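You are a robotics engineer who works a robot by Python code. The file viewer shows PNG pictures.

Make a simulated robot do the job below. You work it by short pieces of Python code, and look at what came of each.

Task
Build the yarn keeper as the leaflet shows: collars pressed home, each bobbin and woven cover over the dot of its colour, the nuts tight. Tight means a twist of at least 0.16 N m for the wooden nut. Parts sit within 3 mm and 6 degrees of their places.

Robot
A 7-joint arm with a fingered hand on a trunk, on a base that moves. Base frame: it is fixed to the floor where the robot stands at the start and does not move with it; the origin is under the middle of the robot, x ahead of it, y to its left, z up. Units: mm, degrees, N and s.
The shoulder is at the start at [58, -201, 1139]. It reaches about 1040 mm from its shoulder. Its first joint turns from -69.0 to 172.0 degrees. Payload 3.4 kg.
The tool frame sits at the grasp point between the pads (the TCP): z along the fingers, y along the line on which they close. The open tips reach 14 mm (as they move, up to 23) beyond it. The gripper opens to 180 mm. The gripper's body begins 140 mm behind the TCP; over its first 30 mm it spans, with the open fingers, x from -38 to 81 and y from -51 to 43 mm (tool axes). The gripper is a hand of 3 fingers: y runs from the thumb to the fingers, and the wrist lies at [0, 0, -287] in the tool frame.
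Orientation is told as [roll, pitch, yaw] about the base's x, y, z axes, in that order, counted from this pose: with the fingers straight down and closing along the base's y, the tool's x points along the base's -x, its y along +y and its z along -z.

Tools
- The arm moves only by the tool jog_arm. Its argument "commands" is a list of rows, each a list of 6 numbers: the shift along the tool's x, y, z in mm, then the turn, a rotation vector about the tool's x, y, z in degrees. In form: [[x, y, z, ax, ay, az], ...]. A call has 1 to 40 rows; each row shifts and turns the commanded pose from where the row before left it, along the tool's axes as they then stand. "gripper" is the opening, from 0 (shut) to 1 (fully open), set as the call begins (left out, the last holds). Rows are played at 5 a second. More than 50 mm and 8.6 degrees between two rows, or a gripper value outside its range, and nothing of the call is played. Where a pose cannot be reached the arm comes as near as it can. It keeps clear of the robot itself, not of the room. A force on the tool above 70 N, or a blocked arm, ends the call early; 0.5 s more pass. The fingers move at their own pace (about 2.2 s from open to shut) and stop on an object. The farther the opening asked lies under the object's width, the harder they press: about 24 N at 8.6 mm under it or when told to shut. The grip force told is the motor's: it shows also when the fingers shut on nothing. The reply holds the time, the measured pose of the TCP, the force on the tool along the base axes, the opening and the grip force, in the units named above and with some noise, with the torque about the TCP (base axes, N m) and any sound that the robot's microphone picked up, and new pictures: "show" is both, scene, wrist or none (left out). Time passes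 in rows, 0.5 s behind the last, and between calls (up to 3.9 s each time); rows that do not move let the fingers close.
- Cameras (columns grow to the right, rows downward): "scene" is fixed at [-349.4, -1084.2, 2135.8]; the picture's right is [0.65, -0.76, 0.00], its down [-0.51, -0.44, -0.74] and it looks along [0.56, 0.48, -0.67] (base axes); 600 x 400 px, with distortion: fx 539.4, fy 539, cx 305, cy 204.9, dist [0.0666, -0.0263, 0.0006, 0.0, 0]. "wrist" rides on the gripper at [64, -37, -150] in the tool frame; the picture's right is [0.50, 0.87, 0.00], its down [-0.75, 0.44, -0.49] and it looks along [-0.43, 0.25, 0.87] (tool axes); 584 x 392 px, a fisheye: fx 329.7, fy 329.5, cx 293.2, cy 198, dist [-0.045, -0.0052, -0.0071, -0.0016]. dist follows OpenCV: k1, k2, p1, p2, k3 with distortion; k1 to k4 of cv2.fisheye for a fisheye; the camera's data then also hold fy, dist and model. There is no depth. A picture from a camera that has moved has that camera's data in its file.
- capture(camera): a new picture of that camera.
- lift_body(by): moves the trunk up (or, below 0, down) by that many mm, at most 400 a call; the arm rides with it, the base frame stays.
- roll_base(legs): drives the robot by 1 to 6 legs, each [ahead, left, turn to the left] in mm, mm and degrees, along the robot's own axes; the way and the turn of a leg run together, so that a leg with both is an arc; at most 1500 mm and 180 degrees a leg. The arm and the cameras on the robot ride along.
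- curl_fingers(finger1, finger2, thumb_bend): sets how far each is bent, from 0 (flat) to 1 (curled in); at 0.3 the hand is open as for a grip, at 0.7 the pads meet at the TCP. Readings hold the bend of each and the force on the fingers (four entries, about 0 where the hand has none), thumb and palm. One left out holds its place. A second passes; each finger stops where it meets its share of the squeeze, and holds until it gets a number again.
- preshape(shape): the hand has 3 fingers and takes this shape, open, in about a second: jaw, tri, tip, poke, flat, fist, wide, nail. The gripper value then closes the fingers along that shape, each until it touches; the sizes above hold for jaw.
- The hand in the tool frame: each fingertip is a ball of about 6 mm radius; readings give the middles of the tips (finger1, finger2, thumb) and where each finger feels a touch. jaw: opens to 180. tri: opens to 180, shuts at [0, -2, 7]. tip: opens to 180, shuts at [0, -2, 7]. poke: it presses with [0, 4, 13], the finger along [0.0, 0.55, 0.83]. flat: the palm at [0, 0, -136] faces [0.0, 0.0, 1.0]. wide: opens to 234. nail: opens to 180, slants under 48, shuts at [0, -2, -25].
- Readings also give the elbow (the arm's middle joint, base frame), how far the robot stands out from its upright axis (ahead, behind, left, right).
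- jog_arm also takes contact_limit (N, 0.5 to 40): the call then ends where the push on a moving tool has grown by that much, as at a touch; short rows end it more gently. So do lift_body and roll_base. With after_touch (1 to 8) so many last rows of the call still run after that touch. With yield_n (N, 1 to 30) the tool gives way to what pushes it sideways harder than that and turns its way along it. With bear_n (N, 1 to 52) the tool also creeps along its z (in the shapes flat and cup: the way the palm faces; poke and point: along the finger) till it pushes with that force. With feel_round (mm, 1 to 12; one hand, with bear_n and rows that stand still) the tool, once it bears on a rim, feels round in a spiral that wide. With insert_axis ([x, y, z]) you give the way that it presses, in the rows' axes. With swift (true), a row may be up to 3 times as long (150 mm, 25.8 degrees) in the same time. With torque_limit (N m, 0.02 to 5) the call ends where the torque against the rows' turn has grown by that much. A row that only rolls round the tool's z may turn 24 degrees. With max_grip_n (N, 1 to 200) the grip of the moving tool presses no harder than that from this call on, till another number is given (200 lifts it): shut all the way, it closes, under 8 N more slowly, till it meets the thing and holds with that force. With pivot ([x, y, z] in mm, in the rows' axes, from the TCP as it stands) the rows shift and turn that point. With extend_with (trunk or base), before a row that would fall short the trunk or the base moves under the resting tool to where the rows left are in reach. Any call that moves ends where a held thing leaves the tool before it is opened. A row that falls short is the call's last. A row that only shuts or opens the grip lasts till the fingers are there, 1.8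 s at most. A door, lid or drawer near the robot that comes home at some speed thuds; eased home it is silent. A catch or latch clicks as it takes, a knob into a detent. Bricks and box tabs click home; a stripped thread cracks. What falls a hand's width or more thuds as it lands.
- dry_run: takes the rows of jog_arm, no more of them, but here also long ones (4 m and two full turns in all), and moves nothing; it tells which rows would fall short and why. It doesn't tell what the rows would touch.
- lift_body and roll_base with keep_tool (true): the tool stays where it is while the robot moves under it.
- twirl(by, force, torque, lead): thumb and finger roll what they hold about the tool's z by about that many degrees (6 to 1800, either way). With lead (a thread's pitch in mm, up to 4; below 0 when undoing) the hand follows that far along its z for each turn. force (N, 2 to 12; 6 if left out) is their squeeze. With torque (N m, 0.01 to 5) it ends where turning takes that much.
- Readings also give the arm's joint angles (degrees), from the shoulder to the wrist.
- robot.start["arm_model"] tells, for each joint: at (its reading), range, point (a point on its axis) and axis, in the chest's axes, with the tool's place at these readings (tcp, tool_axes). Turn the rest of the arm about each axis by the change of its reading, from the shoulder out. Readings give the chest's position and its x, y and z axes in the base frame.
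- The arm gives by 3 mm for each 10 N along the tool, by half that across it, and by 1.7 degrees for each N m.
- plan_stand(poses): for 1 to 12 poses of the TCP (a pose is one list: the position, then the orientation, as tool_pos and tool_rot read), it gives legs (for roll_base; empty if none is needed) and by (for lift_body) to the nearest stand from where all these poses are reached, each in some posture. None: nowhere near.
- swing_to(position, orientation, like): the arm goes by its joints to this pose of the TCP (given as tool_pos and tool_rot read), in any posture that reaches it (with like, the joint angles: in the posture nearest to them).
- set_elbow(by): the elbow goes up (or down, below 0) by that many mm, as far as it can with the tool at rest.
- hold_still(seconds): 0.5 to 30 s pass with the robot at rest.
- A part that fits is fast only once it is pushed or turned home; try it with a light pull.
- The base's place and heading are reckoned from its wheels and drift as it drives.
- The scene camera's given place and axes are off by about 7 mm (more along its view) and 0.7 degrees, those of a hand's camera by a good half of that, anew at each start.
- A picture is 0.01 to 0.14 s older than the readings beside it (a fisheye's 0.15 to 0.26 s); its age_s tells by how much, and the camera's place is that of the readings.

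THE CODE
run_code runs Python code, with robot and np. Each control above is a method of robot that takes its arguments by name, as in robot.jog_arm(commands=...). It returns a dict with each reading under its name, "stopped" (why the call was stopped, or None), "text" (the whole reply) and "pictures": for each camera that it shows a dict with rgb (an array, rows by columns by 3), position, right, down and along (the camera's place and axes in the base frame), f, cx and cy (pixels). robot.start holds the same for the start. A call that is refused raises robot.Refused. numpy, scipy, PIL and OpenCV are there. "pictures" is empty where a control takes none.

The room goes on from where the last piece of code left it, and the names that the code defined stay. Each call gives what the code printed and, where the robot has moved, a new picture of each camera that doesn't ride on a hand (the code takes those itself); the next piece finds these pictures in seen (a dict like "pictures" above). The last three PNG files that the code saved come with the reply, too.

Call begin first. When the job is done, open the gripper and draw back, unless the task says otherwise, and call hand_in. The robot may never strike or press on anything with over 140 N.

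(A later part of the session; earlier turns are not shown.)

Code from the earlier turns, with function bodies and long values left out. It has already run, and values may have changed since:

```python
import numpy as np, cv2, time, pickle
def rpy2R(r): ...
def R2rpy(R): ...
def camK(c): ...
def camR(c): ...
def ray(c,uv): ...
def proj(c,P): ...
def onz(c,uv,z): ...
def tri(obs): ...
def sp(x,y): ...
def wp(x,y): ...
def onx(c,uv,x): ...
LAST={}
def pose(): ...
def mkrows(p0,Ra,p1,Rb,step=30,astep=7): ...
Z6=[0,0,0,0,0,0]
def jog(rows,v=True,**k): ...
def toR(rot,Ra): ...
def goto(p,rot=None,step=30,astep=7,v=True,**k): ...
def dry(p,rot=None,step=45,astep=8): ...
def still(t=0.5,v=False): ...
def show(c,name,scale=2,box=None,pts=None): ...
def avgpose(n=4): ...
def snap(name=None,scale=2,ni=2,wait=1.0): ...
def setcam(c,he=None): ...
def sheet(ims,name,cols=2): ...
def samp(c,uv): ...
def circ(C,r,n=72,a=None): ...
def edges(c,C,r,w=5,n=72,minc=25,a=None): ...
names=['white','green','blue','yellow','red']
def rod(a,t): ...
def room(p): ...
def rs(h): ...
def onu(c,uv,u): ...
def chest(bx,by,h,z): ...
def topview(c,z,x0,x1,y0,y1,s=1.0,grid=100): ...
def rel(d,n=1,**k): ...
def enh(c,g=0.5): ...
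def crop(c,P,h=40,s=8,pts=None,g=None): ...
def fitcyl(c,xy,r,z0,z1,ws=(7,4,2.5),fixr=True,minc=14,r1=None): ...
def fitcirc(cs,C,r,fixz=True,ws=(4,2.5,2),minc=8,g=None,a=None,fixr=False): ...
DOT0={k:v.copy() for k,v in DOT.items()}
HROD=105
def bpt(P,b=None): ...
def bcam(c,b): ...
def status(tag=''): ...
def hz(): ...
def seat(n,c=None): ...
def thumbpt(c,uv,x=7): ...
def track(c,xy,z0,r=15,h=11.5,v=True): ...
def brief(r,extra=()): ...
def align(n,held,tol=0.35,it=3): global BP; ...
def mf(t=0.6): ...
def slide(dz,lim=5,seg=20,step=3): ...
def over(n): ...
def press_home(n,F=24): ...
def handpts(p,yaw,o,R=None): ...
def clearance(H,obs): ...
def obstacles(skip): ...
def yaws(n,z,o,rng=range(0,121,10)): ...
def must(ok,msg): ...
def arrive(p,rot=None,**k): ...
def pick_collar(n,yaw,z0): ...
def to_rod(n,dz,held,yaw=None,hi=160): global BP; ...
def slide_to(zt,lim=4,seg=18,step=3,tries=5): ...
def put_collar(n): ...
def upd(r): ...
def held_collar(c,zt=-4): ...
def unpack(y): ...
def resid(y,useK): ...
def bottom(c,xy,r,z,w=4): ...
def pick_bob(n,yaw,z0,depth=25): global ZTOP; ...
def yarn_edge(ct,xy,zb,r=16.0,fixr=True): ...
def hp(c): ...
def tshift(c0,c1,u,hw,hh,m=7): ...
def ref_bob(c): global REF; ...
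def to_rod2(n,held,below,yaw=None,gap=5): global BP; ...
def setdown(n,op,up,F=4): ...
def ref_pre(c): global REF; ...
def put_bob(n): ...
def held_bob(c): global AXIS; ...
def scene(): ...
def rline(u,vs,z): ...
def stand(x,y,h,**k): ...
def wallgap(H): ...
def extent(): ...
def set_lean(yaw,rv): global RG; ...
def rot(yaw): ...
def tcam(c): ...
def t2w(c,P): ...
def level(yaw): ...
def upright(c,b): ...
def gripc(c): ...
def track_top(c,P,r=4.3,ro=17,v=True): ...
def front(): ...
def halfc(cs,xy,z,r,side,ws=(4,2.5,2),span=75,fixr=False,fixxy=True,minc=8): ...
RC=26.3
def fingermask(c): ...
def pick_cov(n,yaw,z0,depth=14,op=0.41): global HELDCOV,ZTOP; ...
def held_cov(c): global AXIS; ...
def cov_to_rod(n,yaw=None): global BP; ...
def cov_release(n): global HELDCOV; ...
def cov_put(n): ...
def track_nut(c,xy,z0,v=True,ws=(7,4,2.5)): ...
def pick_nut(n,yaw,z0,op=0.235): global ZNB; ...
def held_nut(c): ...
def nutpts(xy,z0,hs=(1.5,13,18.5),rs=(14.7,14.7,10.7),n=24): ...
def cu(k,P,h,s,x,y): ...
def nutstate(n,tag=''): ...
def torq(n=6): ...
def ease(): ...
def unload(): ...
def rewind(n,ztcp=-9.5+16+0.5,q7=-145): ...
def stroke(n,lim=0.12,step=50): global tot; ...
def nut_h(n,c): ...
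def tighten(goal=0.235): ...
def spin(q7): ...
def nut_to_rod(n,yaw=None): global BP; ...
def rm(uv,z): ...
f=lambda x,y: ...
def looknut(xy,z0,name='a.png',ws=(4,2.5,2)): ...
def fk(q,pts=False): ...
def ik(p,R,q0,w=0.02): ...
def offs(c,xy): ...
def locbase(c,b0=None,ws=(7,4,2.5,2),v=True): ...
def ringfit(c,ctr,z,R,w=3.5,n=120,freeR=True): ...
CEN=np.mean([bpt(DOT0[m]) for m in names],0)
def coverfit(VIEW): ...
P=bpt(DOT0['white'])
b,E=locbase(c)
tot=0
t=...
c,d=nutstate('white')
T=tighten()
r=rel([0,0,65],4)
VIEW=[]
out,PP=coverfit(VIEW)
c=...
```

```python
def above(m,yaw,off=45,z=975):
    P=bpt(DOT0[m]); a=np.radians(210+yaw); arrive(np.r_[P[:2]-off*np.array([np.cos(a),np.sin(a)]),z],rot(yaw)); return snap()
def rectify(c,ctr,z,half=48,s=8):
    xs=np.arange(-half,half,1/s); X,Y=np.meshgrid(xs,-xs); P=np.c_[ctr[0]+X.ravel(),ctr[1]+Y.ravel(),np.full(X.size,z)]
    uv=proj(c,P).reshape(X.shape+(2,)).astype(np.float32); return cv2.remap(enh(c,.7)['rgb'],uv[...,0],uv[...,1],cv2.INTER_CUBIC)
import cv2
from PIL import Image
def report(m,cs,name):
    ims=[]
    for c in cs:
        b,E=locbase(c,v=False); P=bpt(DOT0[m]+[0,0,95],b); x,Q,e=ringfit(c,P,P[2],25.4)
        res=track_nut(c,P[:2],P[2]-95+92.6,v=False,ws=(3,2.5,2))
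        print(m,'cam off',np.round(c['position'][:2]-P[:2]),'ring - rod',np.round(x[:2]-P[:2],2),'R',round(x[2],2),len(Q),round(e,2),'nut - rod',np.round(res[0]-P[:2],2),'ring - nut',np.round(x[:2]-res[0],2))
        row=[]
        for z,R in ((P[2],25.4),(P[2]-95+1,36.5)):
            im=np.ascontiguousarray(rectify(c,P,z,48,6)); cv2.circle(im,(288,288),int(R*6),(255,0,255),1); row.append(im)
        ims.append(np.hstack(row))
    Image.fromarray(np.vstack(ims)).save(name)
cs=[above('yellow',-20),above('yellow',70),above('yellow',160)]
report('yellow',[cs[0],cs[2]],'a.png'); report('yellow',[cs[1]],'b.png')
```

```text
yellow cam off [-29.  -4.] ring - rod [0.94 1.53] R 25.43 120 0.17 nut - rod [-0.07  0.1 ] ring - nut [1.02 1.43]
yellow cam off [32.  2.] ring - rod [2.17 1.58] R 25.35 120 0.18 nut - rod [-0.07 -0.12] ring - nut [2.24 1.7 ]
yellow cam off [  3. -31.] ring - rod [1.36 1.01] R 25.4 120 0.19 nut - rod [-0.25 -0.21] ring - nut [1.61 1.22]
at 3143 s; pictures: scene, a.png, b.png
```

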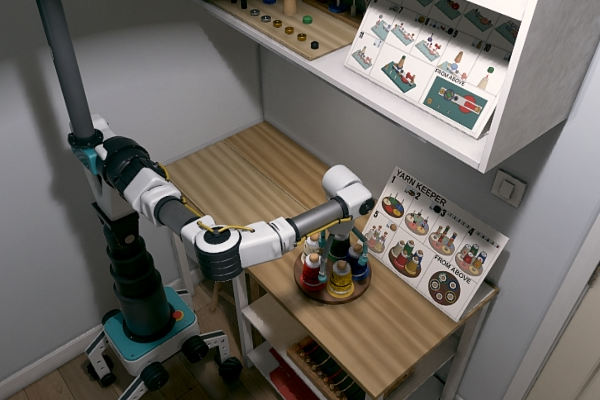

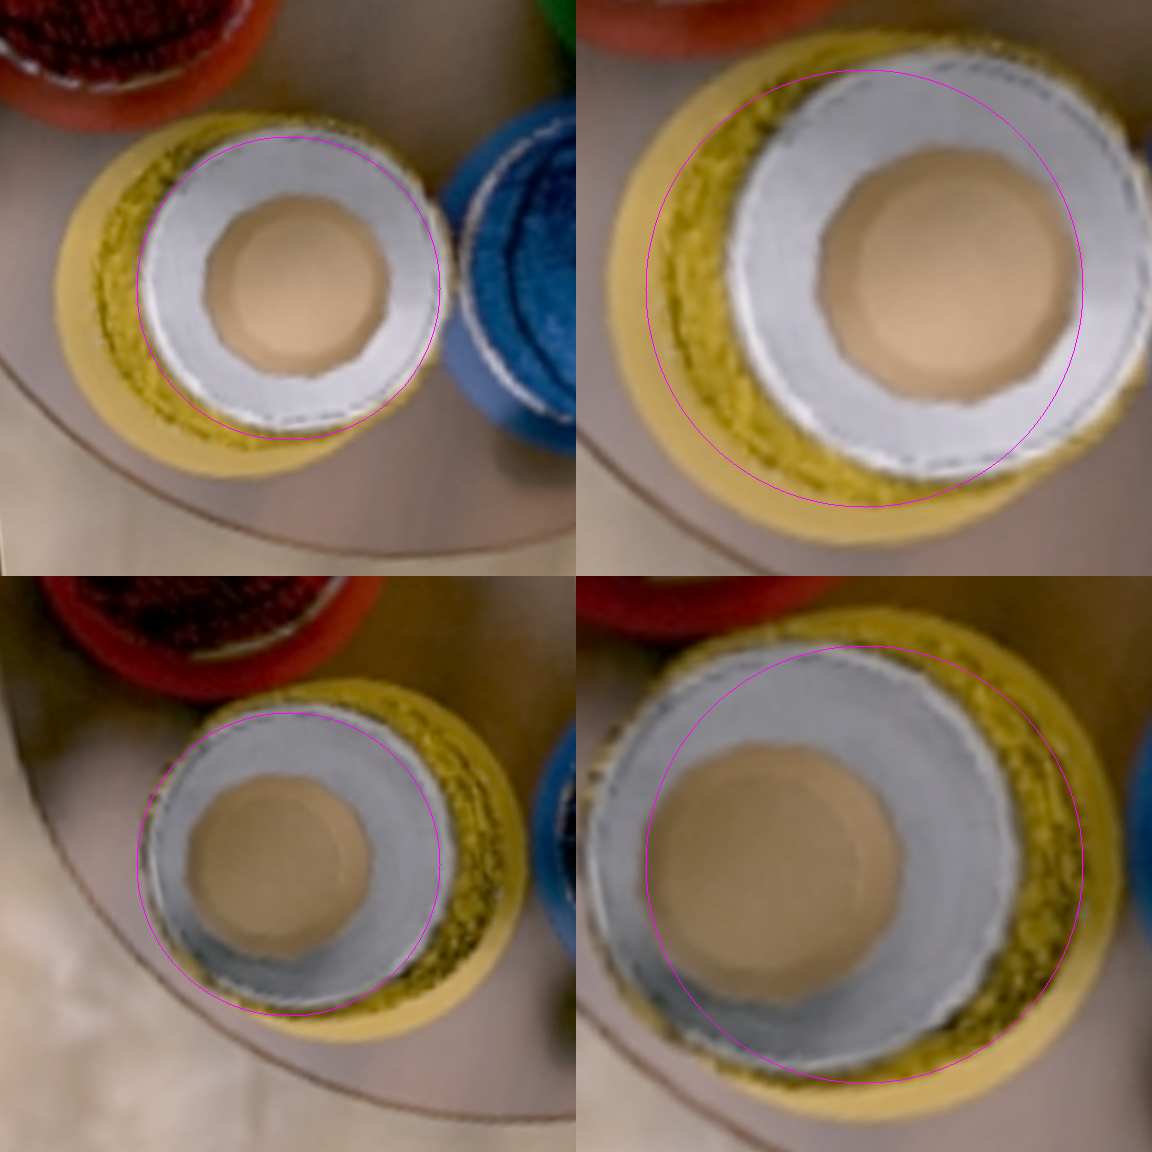

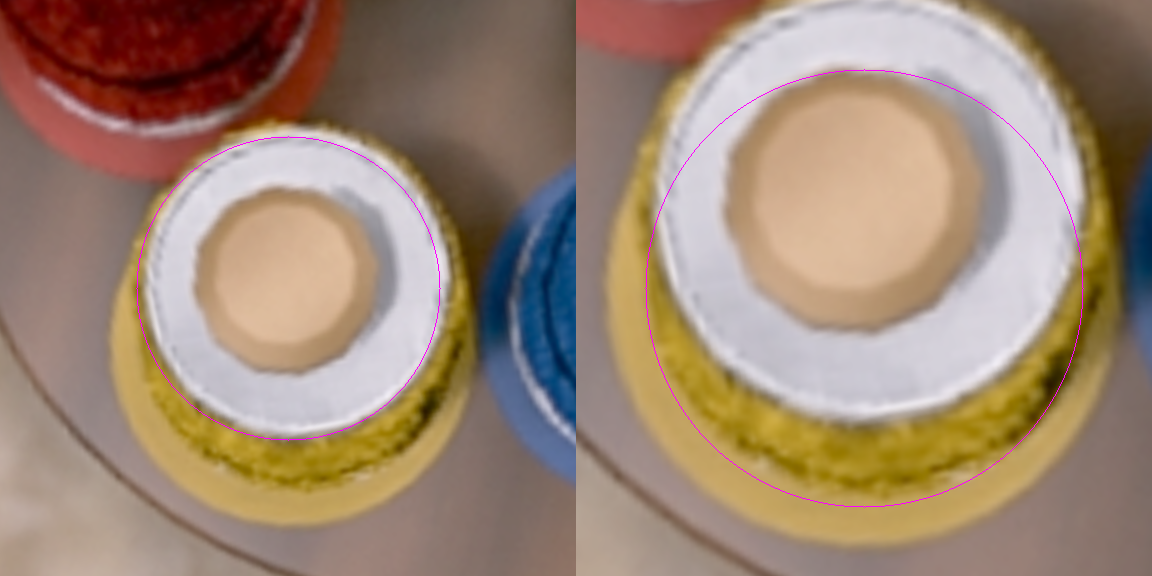

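```python
print(LAST['joint angles'],LAST['elbow'])
p=pose()[0]; arrive([p[0],p[1],1010],rot(90)); print(LAST['joint angles'])
for p in ([540,-400,1015],[540,-300,1020],[540,-200,1020]):
    arrive(p,rot(70)); print(LAST['joint angles'],LAST['elbow'])
jog([Z6]*5,gripper=0.8)
s0=robot.start['pictures']['scene']['rgb']; s1=robot.capture(camera='scene'); s1=s1['pictures']['scene']['rgb'] if 'pictures' in s1 else s1['rgb']
Image.fromarray(np.vstack([s0[60:400,130:560],s1[60:400,130:560]]).astype(np.uint8)).resize((860,1360),Image.LANCZOS).save('a.png')
c=snap(); show(enh(c,.8),'b.png',2)
```

```text
[38.0, 100.8, -36.2, 90.2, -81.3, 89.0, -84.6] [122.3, -439.0, 1267.3]
[38.7, 100.6, -31.8, 89.7, -81.8, 93.8, -14.6]
[49.0, 78.8, -22.3, 97.4, -95.8, 114.1, 24.0] [219.8, -450.2, 1163.2]
[63.6, 74.8, -38.2, 108.7, -90.5, 114.2, 41.8] [251.8, -444.9, 1168.2]
[80.0, 68.0, -57.5, 117.0, -85.4, 110.4, 59.9] [308.6, -432.0, 1184.9]
t 3152.1 pos [540.0, -199.5, 1017.6] rot [0.3, 0.0, 70.0] F [-0.1, -0.7, 0.3] T [0.01, -0.01, -0.01] open 145.8 gf 0.0 | stop: None
at 3153 s; pictures: scene, a.png, b.png
```

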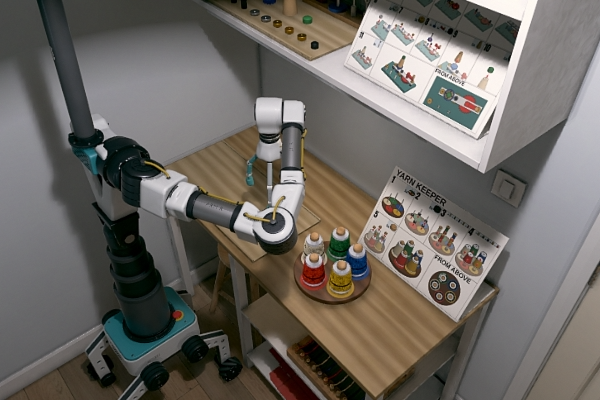

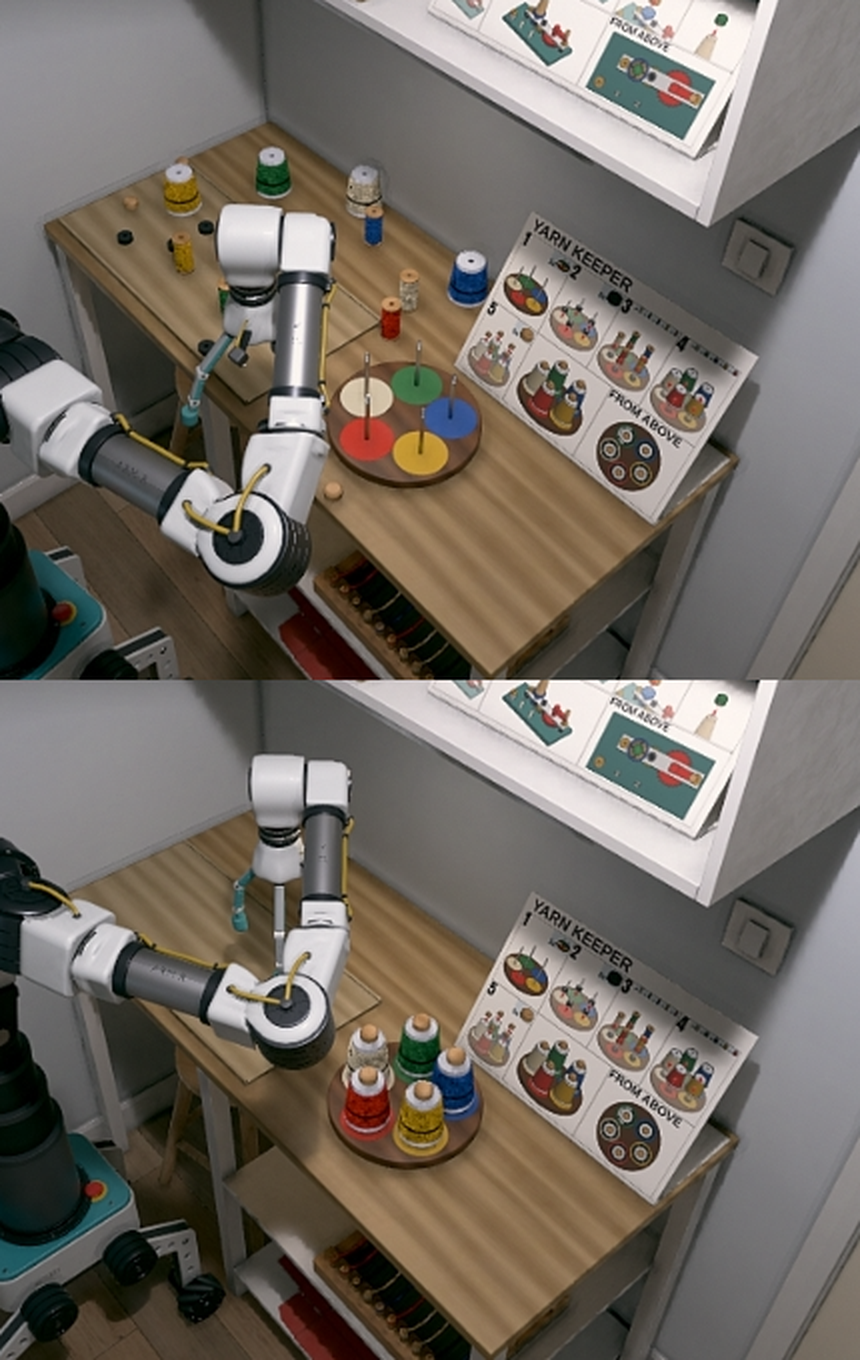

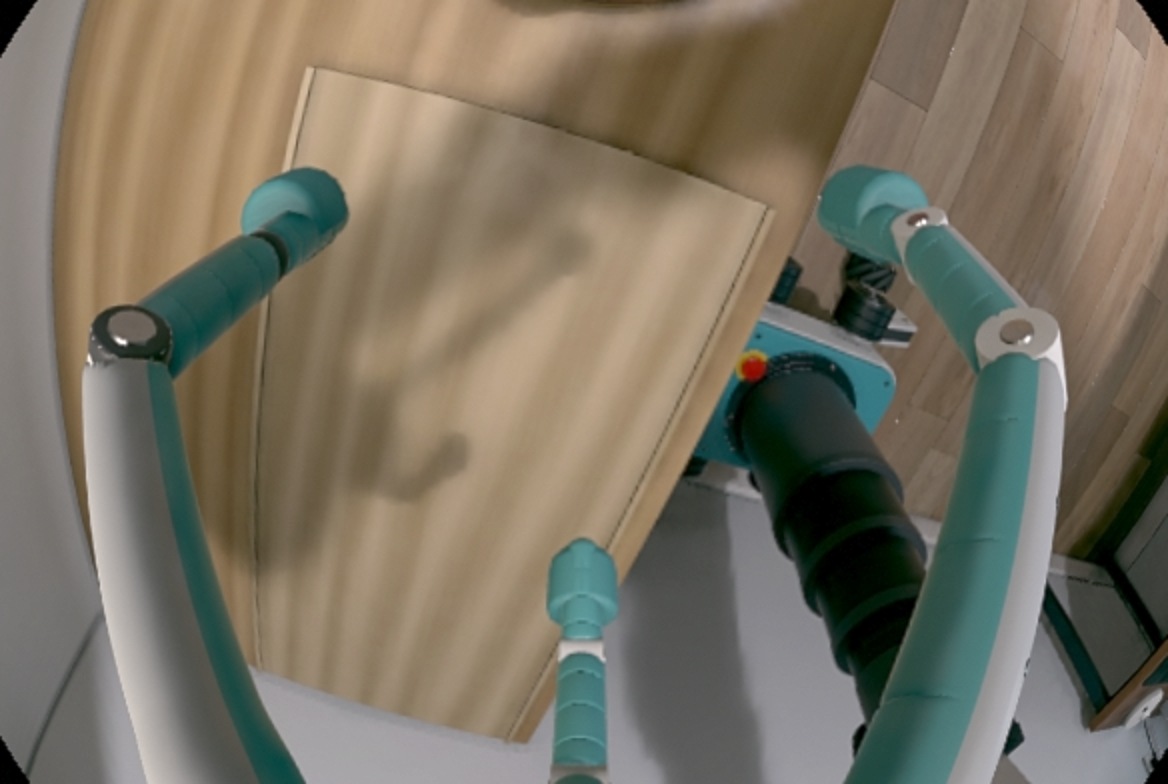

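Request:
hand_in()

```text
Handed in.
```

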